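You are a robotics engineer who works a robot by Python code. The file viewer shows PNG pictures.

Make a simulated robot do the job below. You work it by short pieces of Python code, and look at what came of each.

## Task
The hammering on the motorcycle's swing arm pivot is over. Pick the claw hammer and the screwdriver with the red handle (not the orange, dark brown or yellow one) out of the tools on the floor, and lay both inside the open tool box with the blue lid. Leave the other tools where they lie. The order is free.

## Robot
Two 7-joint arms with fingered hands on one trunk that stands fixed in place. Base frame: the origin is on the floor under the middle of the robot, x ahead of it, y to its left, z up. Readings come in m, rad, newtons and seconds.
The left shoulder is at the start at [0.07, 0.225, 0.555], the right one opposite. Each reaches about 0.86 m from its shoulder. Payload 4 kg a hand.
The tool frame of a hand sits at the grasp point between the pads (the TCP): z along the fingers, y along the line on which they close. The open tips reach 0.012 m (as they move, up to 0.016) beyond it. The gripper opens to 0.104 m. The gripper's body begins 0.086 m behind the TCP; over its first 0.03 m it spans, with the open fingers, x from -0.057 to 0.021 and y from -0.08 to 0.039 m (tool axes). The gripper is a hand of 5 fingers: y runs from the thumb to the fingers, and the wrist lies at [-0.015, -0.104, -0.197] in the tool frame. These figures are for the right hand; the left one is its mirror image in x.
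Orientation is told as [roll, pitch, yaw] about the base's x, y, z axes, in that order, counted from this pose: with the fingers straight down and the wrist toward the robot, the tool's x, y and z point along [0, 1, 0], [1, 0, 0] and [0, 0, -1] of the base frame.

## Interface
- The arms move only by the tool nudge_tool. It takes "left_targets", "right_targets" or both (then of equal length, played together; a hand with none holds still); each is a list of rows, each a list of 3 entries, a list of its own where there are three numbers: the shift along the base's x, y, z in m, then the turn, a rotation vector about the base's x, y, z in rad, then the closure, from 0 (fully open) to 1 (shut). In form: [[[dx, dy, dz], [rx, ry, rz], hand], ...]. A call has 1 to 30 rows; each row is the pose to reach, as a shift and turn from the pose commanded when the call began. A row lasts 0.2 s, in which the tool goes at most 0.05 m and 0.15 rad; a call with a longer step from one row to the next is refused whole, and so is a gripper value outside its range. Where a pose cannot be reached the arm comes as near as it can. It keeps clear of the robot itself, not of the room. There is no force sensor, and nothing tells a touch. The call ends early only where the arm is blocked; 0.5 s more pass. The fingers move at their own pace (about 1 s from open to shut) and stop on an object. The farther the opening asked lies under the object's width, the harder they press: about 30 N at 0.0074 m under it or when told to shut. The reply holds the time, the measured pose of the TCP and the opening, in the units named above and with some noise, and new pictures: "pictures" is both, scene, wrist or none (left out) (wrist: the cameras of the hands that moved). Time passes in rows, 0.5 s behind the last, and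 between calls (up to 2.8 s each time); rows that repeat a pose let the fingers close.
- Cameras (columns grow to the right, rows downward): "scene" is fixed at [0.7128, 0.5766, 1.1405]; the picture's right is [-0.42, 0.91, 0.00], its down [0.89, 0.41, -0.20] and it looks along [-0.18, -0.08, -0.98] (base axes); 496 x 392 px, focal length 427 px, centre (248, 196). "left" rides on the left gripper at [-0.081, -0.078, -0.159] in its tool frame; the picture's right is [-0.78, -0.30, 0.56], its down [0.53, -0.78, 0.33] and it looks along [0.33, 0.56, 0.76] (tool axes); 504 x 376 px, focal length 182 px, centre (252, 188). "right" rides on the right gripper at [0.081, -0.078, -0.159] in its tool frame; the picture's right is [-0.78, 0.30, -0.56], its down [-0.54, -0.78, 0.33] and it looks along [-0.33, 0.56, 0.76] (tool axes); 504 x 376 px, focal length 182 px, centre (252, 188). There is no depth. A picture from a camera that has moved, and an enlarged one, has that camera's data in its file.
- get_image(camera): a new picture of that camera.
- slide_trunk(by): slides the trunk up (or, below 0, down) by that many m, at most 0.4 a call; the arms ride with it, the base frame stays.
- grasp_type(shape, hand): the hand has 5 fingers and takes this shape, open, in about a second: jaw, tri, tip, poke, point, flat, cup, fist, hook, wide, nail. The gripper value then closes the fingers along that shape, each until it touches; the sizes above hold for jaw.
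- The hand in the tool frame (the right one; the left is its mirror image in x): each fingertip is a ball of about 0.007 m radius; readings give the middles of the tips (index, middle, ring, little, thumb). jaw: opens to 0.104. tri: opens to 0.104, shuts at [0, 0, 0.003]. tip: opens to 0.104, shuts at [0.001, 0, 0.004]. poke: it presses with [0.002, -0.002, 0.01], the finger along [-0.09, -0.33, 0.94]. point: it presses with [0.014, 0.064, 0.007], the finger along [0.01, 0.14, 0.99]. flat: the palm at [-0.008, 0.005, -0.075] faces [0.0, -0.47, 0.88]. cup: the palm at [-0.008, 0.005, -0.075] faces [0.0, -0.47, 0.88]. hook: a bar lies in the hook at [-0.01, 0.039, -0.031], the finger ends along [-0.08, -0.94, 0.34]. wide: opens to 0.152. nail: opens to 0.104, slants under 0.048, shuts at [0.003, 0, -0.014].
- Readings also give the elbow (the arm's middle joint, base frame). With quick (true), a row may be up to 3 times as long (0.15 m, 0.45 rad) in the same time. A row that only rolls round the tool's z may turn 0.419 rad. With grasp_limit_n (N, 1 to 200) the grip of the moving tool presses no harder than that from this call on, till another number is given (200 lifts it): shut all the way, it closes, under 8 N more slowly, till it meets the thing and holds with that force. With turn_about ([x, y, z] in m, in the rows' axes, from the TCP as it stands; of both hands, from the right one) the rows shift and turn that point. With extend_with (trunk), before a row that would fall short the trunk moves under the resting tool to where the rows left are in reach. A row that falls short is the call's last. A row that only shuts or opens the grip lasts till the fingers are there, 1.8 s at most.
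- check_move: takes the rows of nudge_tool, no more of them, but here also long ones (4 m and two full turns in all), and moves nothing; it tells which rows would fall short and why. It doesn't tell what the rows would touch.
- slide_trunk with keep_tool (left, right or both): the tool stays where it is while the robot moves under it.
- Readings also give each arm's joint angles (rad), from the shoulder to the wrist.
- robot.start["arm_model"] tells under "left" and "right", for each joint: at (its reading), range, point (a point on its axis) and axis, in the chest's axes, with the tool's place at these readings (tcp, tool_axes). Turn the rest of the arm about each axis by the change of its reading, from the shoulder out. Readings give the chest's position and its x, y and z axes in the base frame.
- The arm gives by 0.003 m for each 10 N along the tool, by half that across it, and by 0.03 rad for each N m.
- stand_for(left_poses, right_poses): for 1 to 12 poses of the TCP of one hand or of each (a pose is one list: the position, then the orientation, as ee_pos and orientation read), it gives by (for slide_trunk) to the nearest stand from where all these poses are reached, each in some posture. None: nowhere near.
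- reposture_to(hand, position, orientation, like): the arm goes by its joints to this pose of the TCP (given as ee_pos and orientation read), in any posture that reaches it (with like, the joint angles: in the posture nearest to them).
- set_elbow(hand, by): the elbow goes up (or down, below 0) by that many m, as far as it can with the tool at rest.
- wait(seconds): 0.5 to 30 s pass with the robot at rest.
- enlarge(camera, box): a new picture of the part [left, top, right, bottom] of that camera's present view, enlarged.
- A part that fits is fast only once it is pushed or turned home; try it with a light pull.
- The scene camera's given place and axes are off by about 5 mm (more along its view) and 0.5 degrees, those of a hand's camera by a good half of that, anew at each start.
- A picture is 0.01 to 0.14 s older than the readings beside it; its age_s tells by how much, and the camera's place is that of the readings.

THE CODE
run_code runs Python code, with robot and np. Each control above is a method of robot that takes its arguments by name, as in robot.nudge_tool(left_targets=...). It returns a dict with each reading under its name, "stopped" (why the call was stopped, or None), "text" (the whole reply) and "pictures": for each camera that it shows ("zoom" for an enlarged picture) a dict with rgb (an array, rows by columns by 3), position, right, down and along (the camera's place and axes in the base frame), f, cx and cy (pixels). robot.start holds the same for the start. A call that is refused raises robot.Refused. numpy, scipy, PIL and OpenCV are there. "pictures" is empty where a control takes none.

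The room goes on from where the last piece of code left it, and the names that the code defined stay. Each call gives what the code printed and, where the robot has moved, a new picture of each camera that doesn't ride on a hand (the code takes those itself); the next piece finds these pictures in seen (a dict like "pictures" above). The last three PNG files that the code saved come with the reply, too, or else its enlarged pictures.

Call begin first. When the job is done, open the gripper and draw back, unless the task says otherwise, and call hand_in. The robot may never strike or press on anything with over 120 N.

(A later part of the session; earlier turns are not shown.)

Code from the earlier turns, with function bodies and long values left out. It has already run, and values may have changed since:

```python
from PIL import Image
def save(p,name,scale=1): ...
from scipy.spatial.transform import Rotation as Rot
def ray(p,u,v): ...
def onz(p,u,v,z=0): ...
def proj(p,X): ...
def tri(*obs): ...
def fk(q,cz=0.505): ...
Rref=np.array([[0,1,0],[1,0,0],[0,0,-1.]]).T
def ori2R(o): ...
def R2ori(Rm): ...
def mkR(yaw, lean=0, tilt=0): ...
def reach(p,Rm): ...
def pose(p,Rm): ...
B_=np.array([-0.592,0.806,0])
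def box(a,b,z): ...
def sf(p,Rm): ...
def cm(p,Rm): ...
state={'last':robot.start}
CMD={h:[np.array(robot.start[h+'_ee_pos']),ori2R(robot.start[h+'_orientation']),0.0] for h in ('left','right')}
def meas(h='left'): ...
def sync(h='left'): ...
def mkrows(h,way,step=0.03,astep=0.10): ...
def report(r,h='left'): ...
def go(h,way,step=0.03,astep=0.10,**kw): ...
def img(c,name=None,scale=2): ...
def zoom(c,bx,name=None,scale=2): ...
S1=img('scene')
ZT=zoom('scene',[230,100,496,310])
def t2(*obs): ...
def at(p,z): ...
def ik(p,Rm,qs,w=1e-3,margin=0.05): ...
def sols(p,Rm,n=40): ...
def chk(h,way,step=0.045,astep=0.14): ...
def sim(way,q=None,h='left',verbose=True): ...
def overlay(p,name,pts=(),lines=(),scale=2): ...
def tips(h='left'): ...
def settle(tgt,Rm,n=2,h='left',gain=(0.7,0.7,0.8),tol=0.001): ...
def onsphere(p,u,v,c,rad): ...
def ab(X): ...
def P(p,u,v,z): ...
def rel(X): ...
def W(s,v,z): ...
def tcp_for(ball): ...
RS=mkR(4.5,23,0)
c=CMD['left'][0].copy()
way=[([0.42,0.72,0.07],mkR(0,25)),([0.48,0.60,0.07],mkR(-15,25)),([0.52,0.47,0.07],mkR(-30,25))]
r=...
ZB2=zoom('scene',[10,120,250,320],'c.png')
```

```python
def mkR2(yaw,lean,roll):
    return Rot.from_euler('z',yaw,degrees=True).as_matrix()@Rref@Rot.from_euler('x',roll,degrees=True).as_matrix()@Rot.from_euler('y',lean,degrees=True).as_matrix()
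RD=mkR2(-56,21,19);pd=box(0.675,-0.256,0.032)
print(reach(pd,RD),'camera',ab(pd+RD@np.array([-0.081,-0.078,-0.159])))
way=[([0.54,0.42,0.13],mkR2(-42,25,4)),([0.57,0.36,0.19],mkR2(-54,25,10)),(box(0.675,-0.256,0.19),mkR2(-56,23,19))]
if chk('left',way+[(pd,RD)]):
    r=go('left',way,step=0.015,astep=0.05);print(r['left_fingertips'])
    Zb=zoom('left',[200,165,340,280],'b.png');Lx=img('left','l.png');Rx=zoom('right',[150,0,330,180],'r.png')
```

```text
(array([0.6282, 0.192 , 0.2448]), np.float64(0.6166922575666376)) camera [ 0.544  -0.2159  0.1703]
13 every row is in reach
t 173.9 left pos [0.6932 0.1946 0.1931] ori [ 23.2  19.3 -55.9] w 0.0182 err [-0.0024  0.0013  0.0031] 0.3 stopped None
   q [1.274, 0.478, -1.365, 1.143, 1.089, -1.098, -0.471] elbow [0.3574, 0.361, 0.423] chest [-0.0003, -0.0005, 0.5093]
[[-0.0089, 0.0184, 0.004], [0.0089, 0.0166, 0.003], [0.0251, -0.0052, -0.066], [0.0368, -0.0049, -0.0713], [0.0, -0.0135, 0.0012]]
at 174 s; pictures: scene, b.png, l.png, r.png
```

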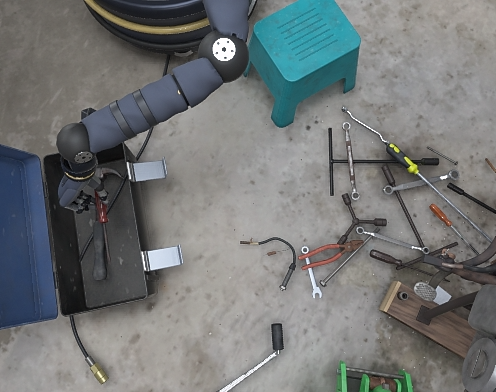

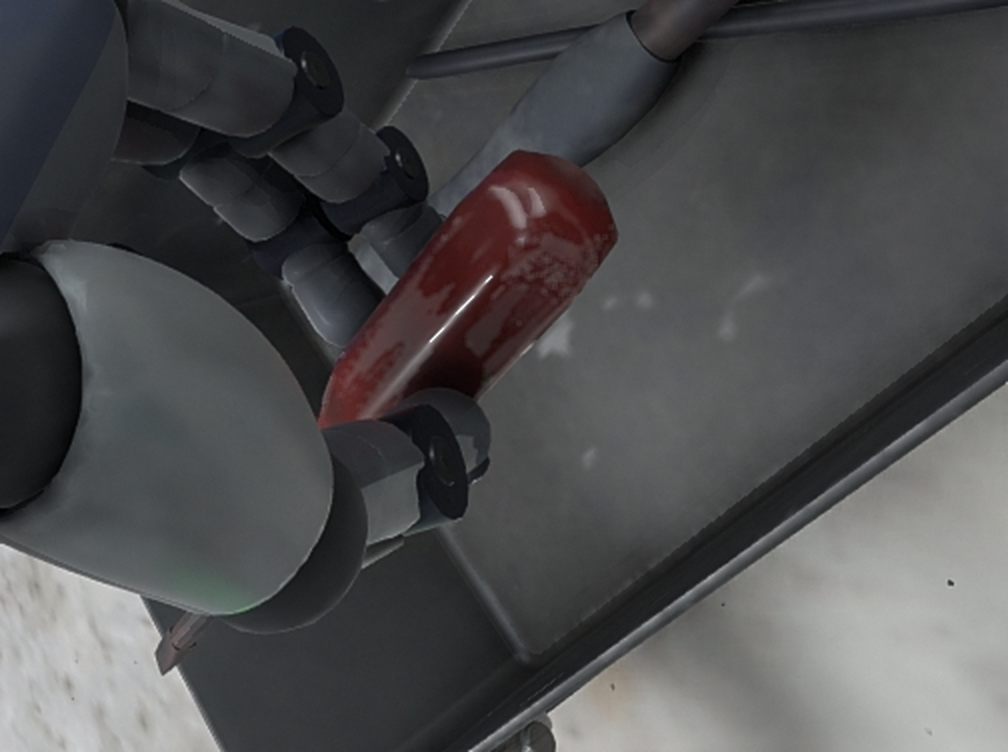

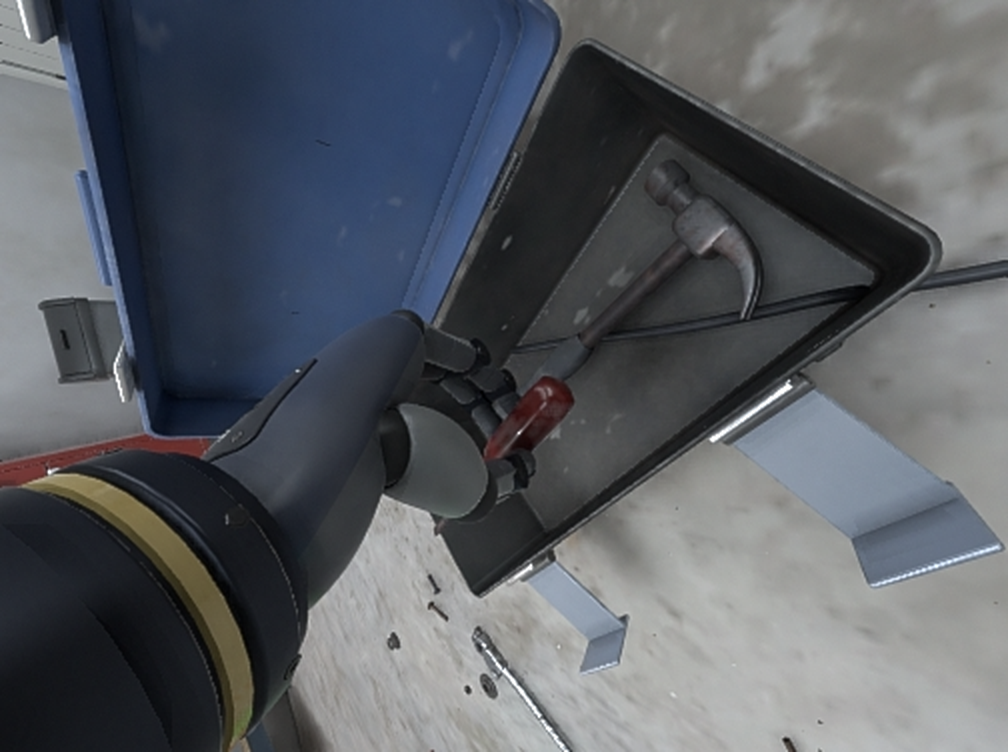

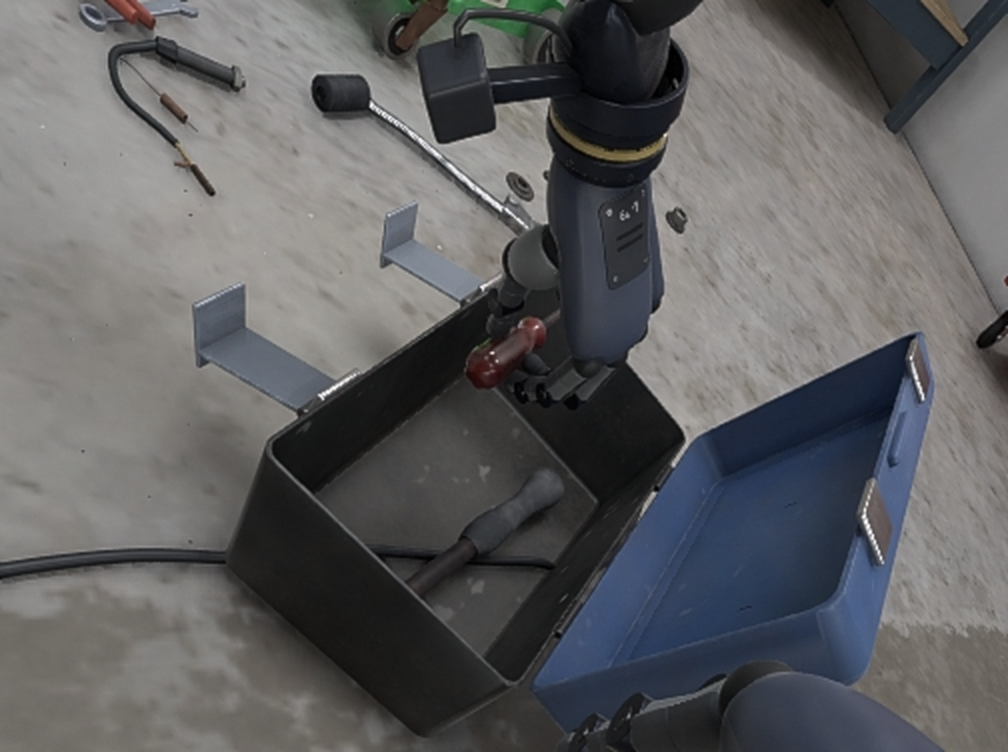

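```python
for n,(u,v,z) in dict(r2=(936,248,.118),wall=(650,480,.118),r3=(480,592,.118),gripend=(583,342,.02)).items(): print(n,ab(P(Lx,u,v,z)))
RD=mkR2(-56,22,19);pd=box(0.685,-0.254,0.03);print(reach(pd,RD))
way=[(at(pd,0.16),RD),(at(pd,0.062),RD)]
if chk('left',way+[(pd,RD)]):
    r=go('left',way,step=0.012,astep=0.05);print(r['left_fingertips'],ab(meas()[0]))
    Lx=img('left','l.png');Rx=zoom('right',[150,20,330,180],'r.png');Zs=zoom('scene',[10,120,250,320],'c.png')
```

```text
r2 [ 0.5119 -0.2059  0.118 ]
wall [ 0.668  -0.1956  0.118 ]
r3 [ 0.9025 -0.1982  0.118 ]
gripend [ 0.6869 -0.3195  0.02  ]
(array([0.6321, 0.198 , 0.2419]), np.float64(0.6212381845630485))
5 every row is in reach
t 176.8 left pos [0.7038 0.1998 0.0647] ori [ 22.2  18.8 -56.3] w 0.0182 err [ 0.0013 -0.001   0.0027] 0.5 stopped None
   q [1.112, 0.326, -1.381, 0.778, 1.105, -0.836, -0.644] elbow [0.3588, 0.314, 0.3679] chest [0.0001, -0.0006, 0.507]
[[-0.0089, 0.0184, 0.004], [0.0089, 0.0166, 0.003], [0.0251, -0.0052, -0.066], [0.0368, -0.0049, -0.0713], [0.0, -0.0135, 0.0012]] [ 0.6855 -0.2556  0.0647]
at 177 s; pictures: scene, l.png, r.png, c.png
```

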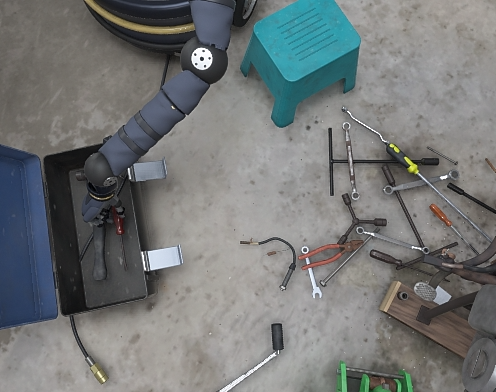

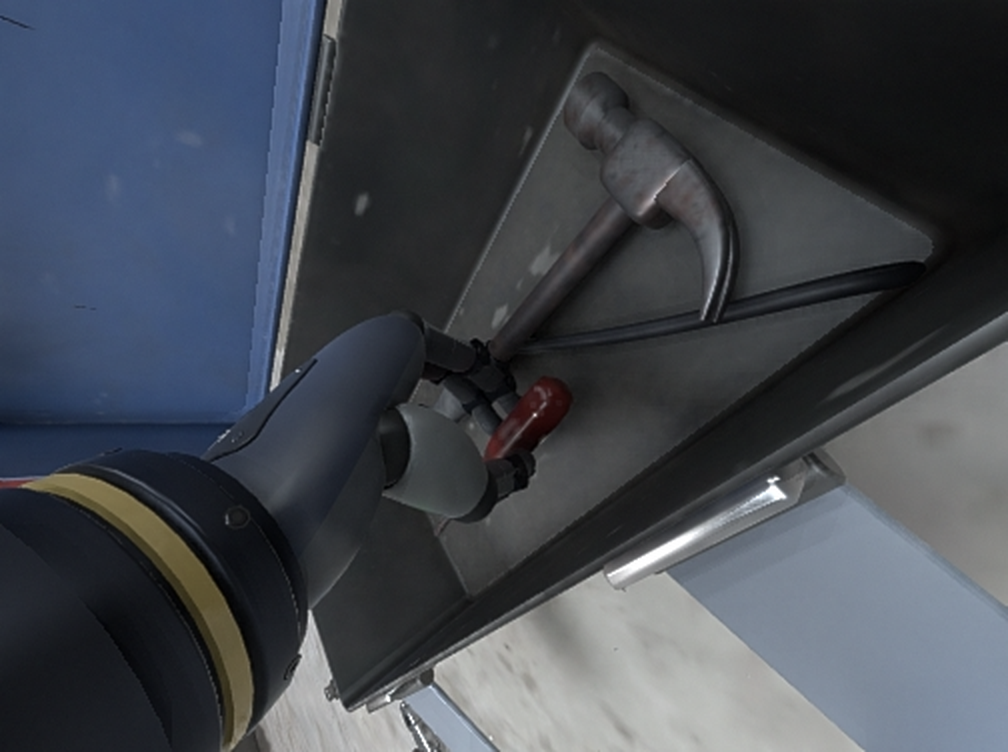

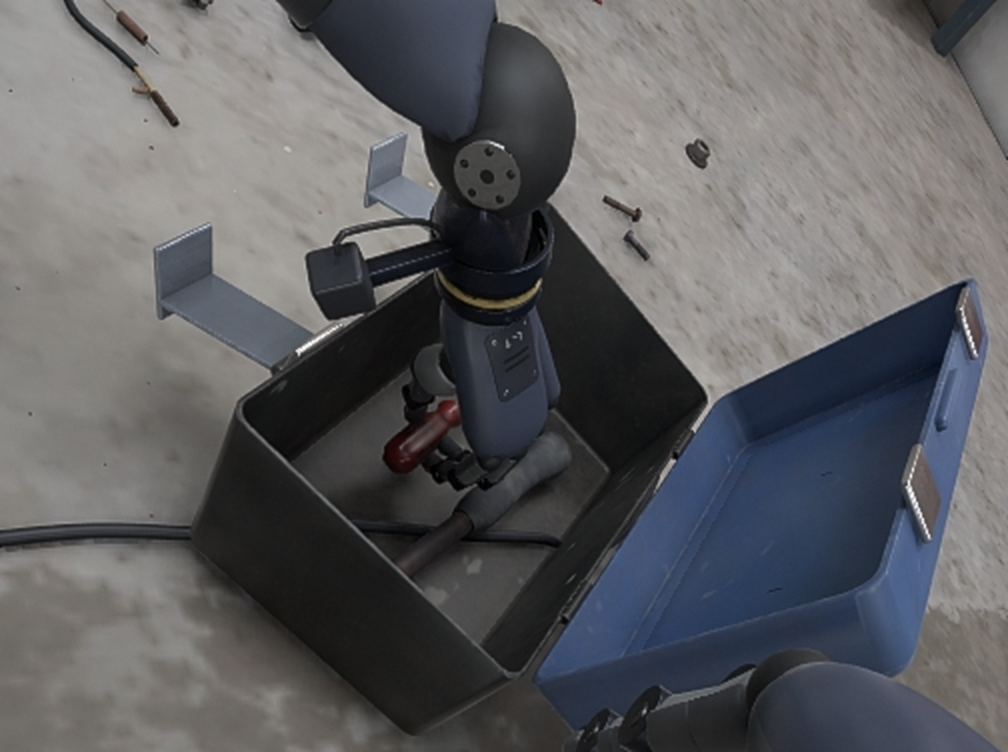

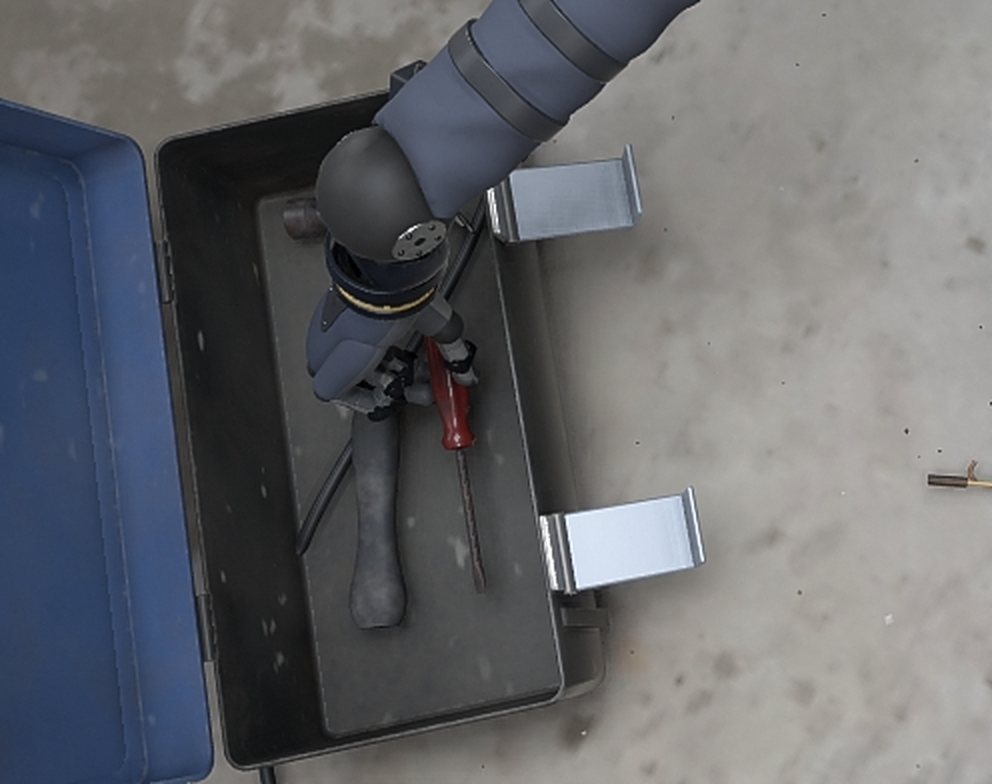

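```python
RD=mkR2(-56,22,17);pd=box(0.685,-0.252,0.029)
way=[(pd,RD)]
if chk('left',way):
    r=go('left',way,step=0.005,astep=0.03);print(r['left_fingertips'],[ab(t) for t in tips()])
    Lx=img('left','l.png');Rx=zoom('right',[180,60,300,160],'r.png');Zs=zoom('scene',[40,140,190,290],'c.png')
```

```text
1 every row is in reach
t 178.5 left pos [0.6997 0.2022 0.0331] ori [ 22.2  16.8 -56.2] w 0.0187 err [-0.0016 -0.0002  0.0041] 0.4 stopped None
   q [1.056, 0.3, -1.36, 0.702, 1.119, -0.747, -0.698] elbow [0.3539, 0.3042, 0.3512] chest [0.0001, -0.0006, 0.507]
[[-0.0087, 0.0179, 0.0035], [0.0089, 0.0166, 0.003], [0.0251, -0.0052, -0.066], [0.0368, -0.0049, -0.0713], [0.0016, -0.0143, 0.0017]] [array([ 0.6763, -0.2662,  0.0217]), array([ 0.6923, -0.2677,  0.0289]), array([ 0.6812, -0.2666,  0.1022]), array([ 0.6899, -0.27  ,  0.111 ]), array([ 0.6864, -0.2374,  0.0363])]
at 179 s; pictures: scene, l.png, r.png, c.png
```

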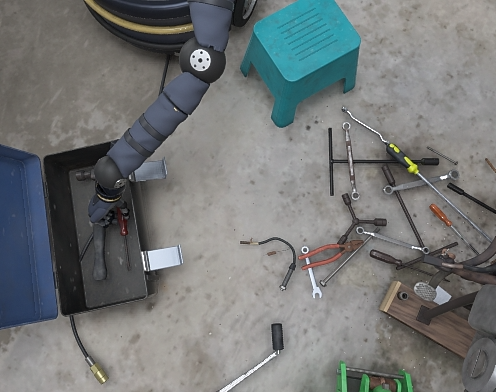

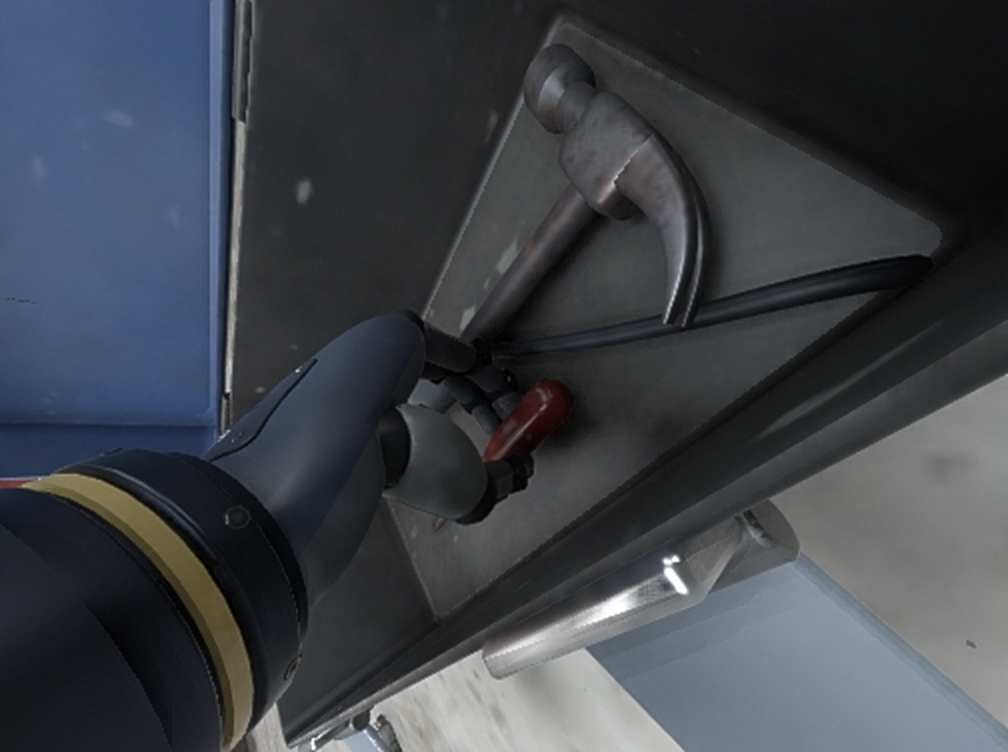

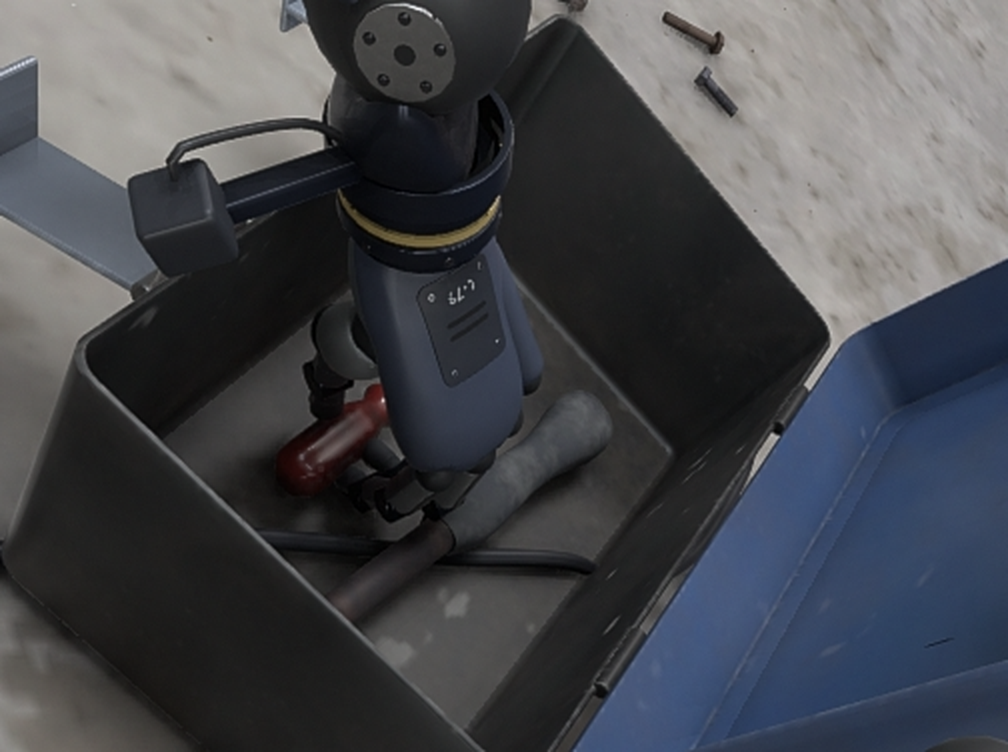

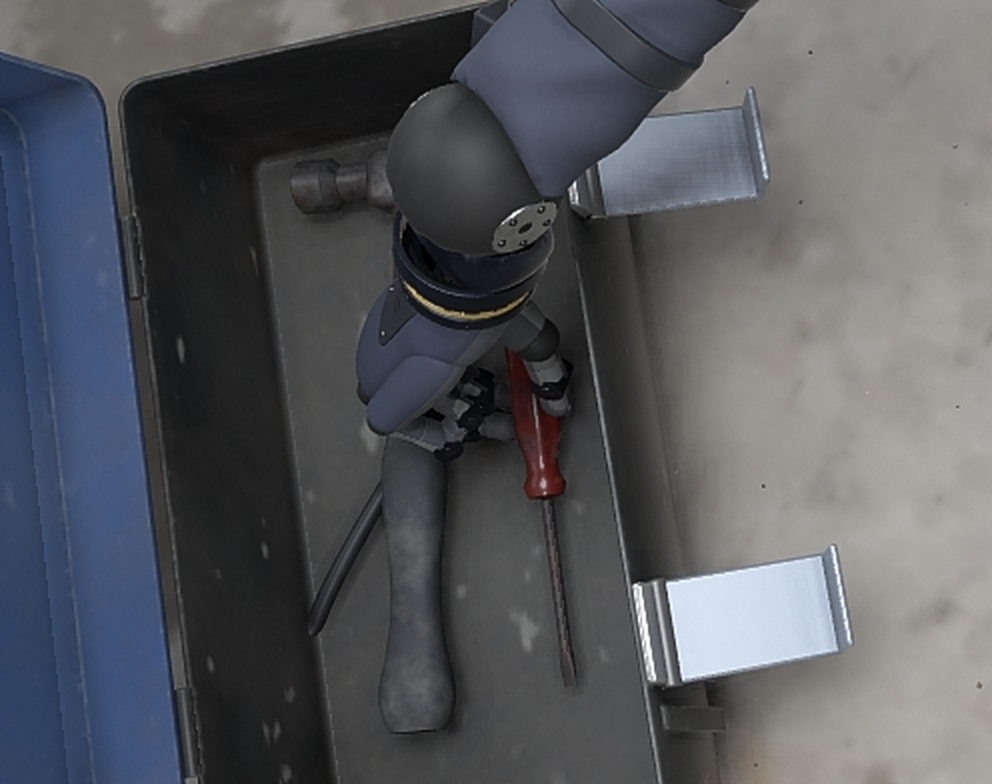

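```python
r=go('left',[(CMD['left'][0]+np.array([0,0,-0.003]),RD)],step=0.002)
for g in (0.83,0.78,0.73,0.67): r=go('left',[(None,None,g)])
print([ab(t) for t in tips()])
Lx=img('left','l.png');Zs=zoom('scene',[40,140,190,290],'c.png')
```

```text
t 179.1 left pos [0.7006 0.1995 0.0303] ori [ 22.2  16.8 -56.1] w 0.0179 err [-0.0007 -0.0029  0.0043] 0.4 stopped None
   q [1.054, 0.295, -1.356, 0.689, 1.122, -0.742, -0.707] elbow [0.3507, 0.3003, 0.3485] chest [-0.0, -0.0007, 0.5071]
t 179.8 left pos [0.7008 0.1996 0.0302] ori [ 22.2  16.8 -56.1] w 0.0189 err [-0.0005 -0.0028  0.0042] 0.4 stopped None
   q [1.052, 0.295, -1.356, 0.689, 1.122, -0.74, -0.707] elbow [0.3504, 0.3015, 0.3498] chest [-0.0001, -0.0007, 0.507]
t 180.5 left pos [0.7006 0.2016 0.0296] ori [ 22.2  16.9 -56.1] w 0.0247 err [-0.0007 -0.0008  0.0036] 0.3 stopped None
   q [1.052, 0.293, -1.356, 0.689, 1.121, -0.74, -0.705] elbow [0.3504, 0.3015, 0.3498] chest [-0.0001, -0.0007, 0.507]
t 181.2 left pos [0.6996 0.2005 0.0305] ori [ 22.2  16.8 -56.1] w 0.0293 err [-0.0017 -0.0019  0.0045] 0.4 stopped None
   q [1.052, 0.295, -1.356, 0.691, 1.121, -0.742, -0.705] elbow [0.3504, 0.3015, 0.3498] chest [-0.0002, -0.0007, 0.507]
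t 182.1 left pos [0.7   0.2   0.031] ori [ 22.5  16.6 -56.3] w 0.0368 err [-0.0013 -0.0024  0.005 ] 0.7 stopped None
   q [1.054, 0.297, -1.354, 0.696, 1.121, -0.742, -0.705] elbow [0.3484, 0.3034, 0.3526] chest [-0.0003, -0.0008, 0.507]
[array([ 0.6751, -0.2764,  0.0169]), array([ 0.6911, -0.2764,  0.024 ]), array([ 0.6835, -0.265 ,  0.0933]), array([ 0.6924, -0.2668,  0.102 ]), array([ 0.6843, -0.2281,  0.0357])]
at 182 s; pictures: scene, l.png, c.png
```

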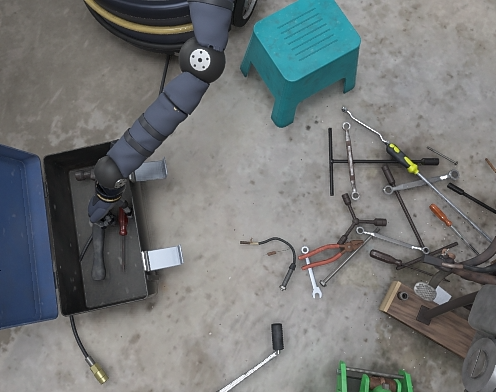

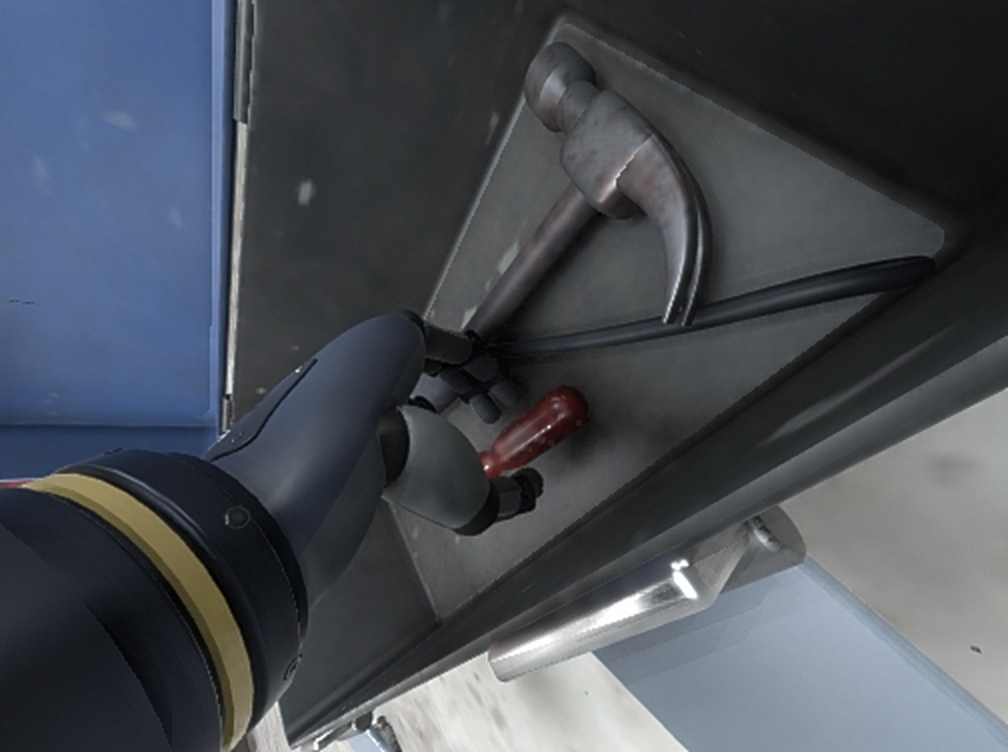

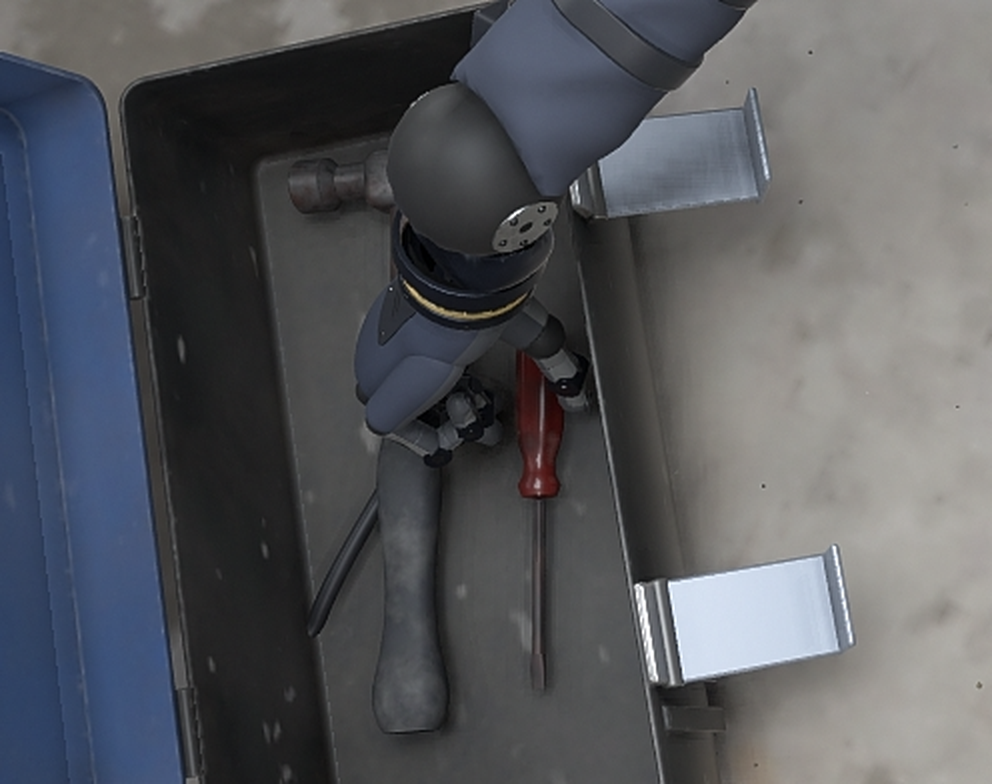

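```python
c=CMD['left'][0].copy()
r=go('left',[(c+np.array([0,0,0.03])-0.002*B_,RD),(c+np.array([0,0,0.18])-0.004*B_,RD)],step=0.012)
way=[([0.58,0.32,0.28],mkR(-35,8)),([0.50,0.40,0.32],mkR(-15),0.0)]
if chk('left',way): r=go('left',way,step=0.025,astep=0.07,grasp_limit_n=200)
r=robot.wait(seconds=2);state['last']=r
Zs=zoom('scene',[0,130,250,328],'a.png')
ZT2=zoom('scene',[230,100,496,310])
A1=np.asarray(ZT['rgb']).astype(int);A2=np.asarray(ZT2['rgb']).astype(int)
Image.fromarray(np.hstack([A1,A2]).astype(np.uint8)).resize((1984,784),Image.LANCZOS).save('cmp.png')
SE=img('scene');D=np.abs(np.asarray(SE['rgb']).astype(int)-np.asarray(S1['rgb']).astype(int)).max(2)
Image.fromarray(np.clip(D*3,0,255).astype(np.uint8)).resize((992,784)).save('d.png')
```

```text
t 185.7 left pos [0.7019 0.1988 0.2082] ori [ 22.2  17.  -56.1] w 0.0351 err [-0.0018 -0.0004  0.0022] 0.3 stopped None
   q [1.311, 0.494, -1.358, 1.127, 1.155, -1.089, -0.504] elbow [0.3628, 0.3621, 0.4311] chest [0.0011, 0.0001, 0.502]
8 every row is in reach
t 189.6 left pos [0.5    0.4008 0.323 ] ori [  0.2  -0.3 -15.4] w 0.0953 err [0.     0.0008 0.003 ] 0.6 stopped None
   q [1.131, 1.494, -1.052, 1.93, 1.45, -1.016, 0.187] elbow [0.1108, 0.5513, 0.4923] chest [0.0011, 0.0001, 0.502]
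at 195 s; pictures: scene, a.png, cmp.png, d.png
```

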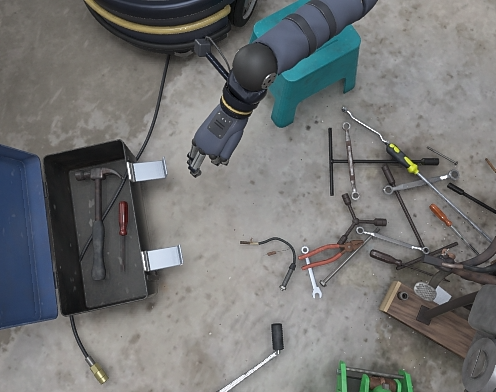

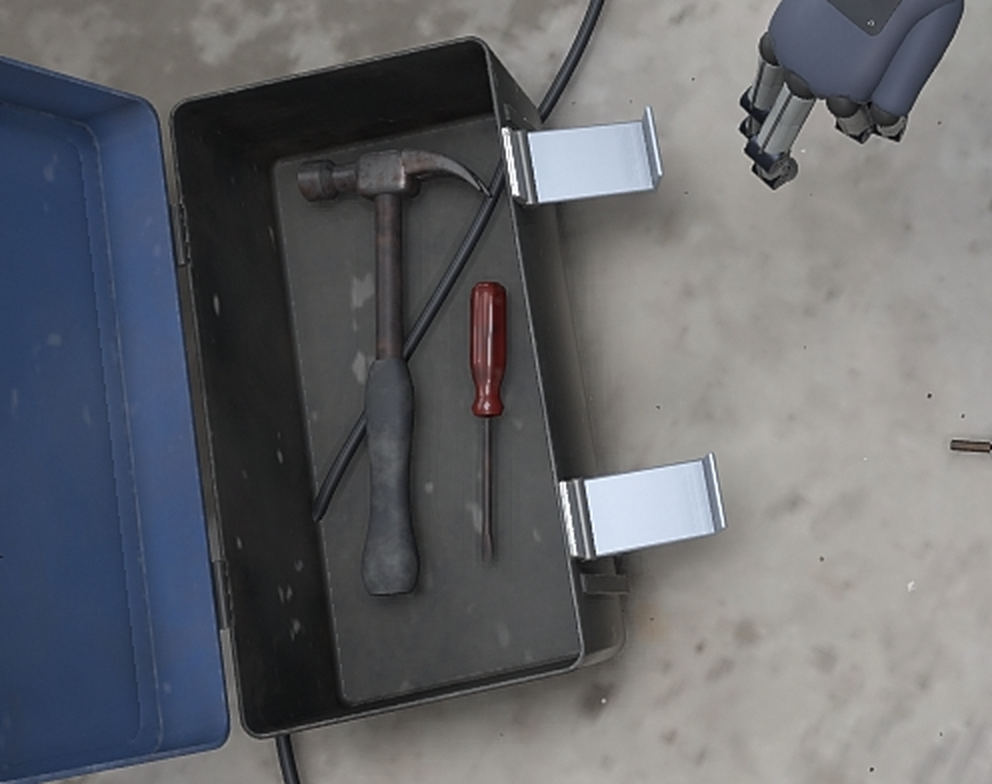

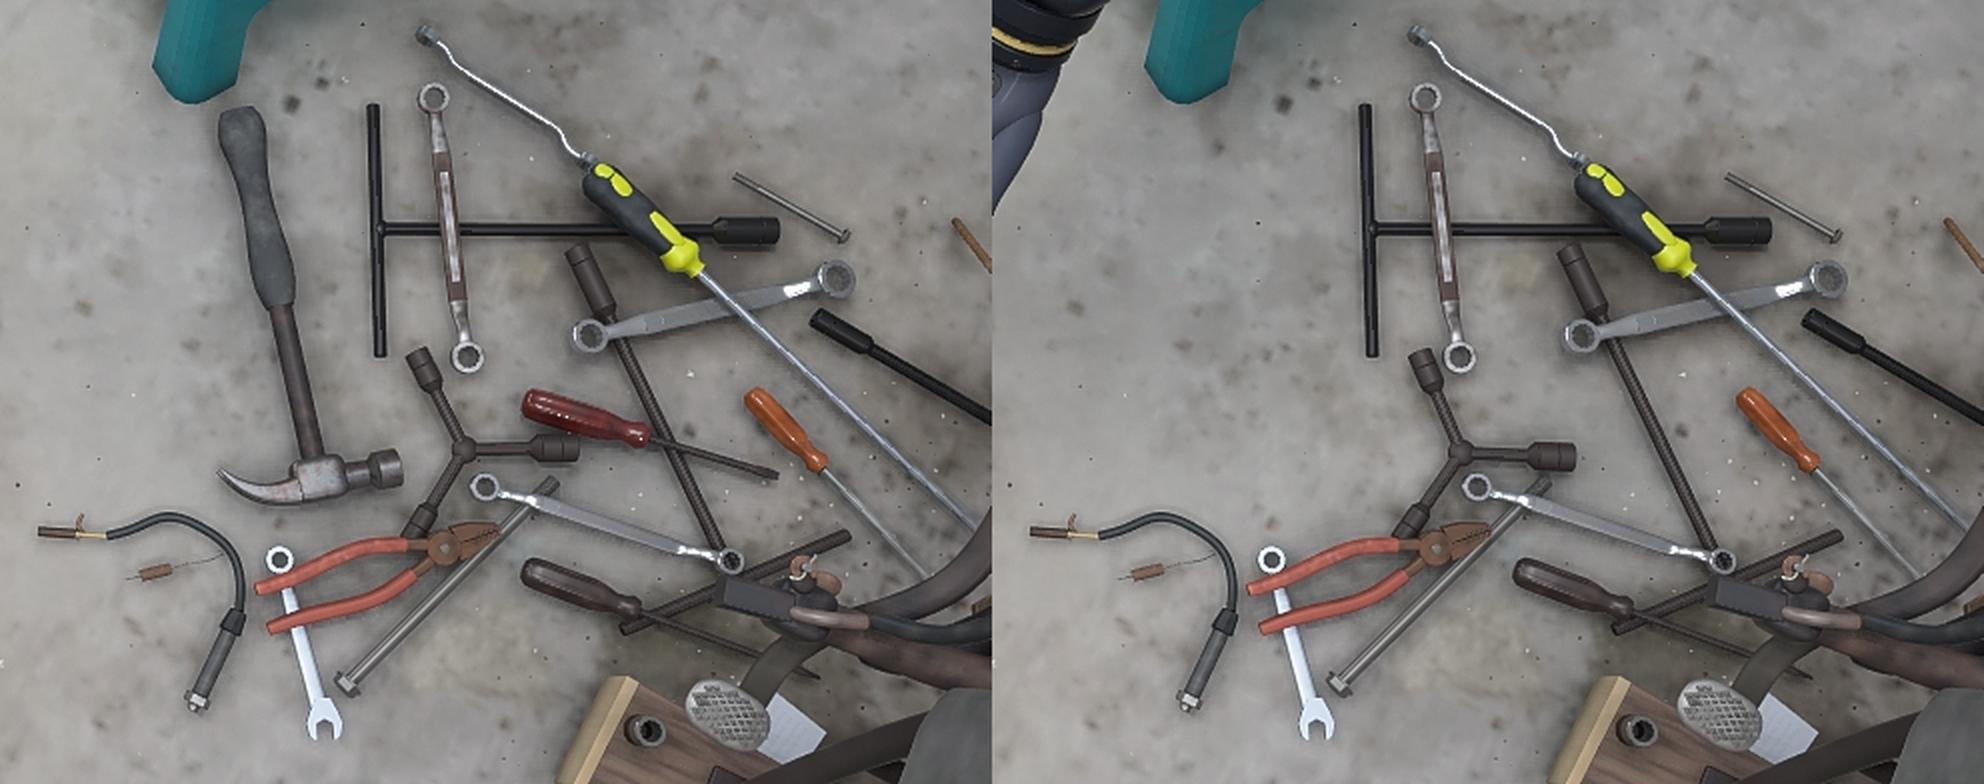

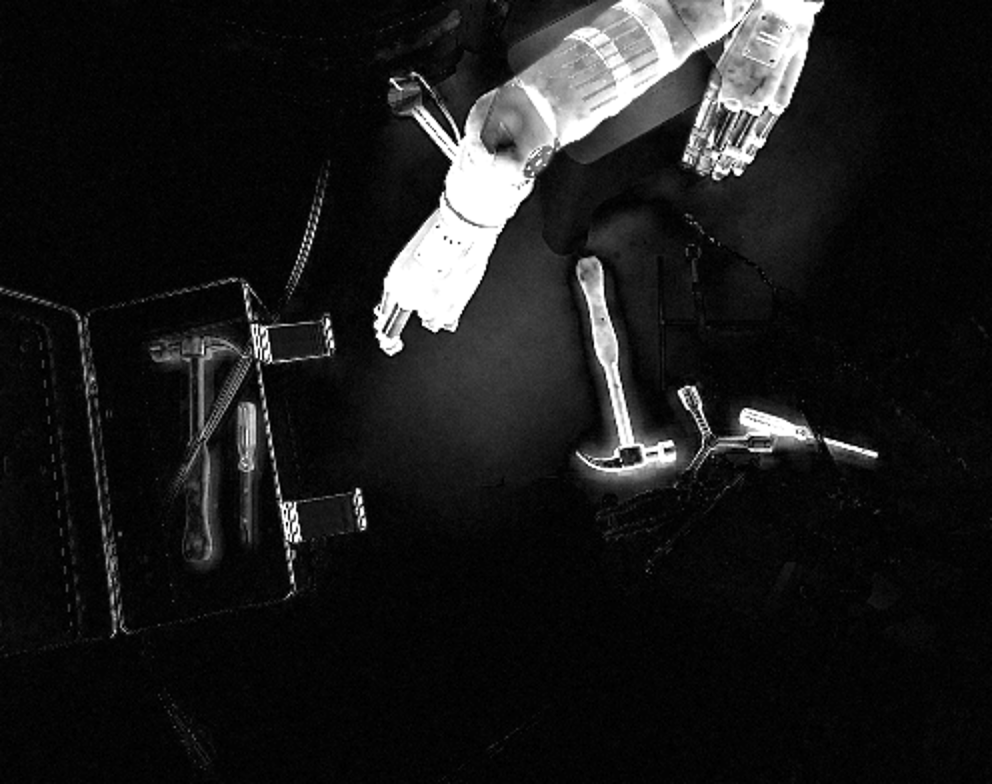

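Request:
hand_in()

```text
Handed in.
```

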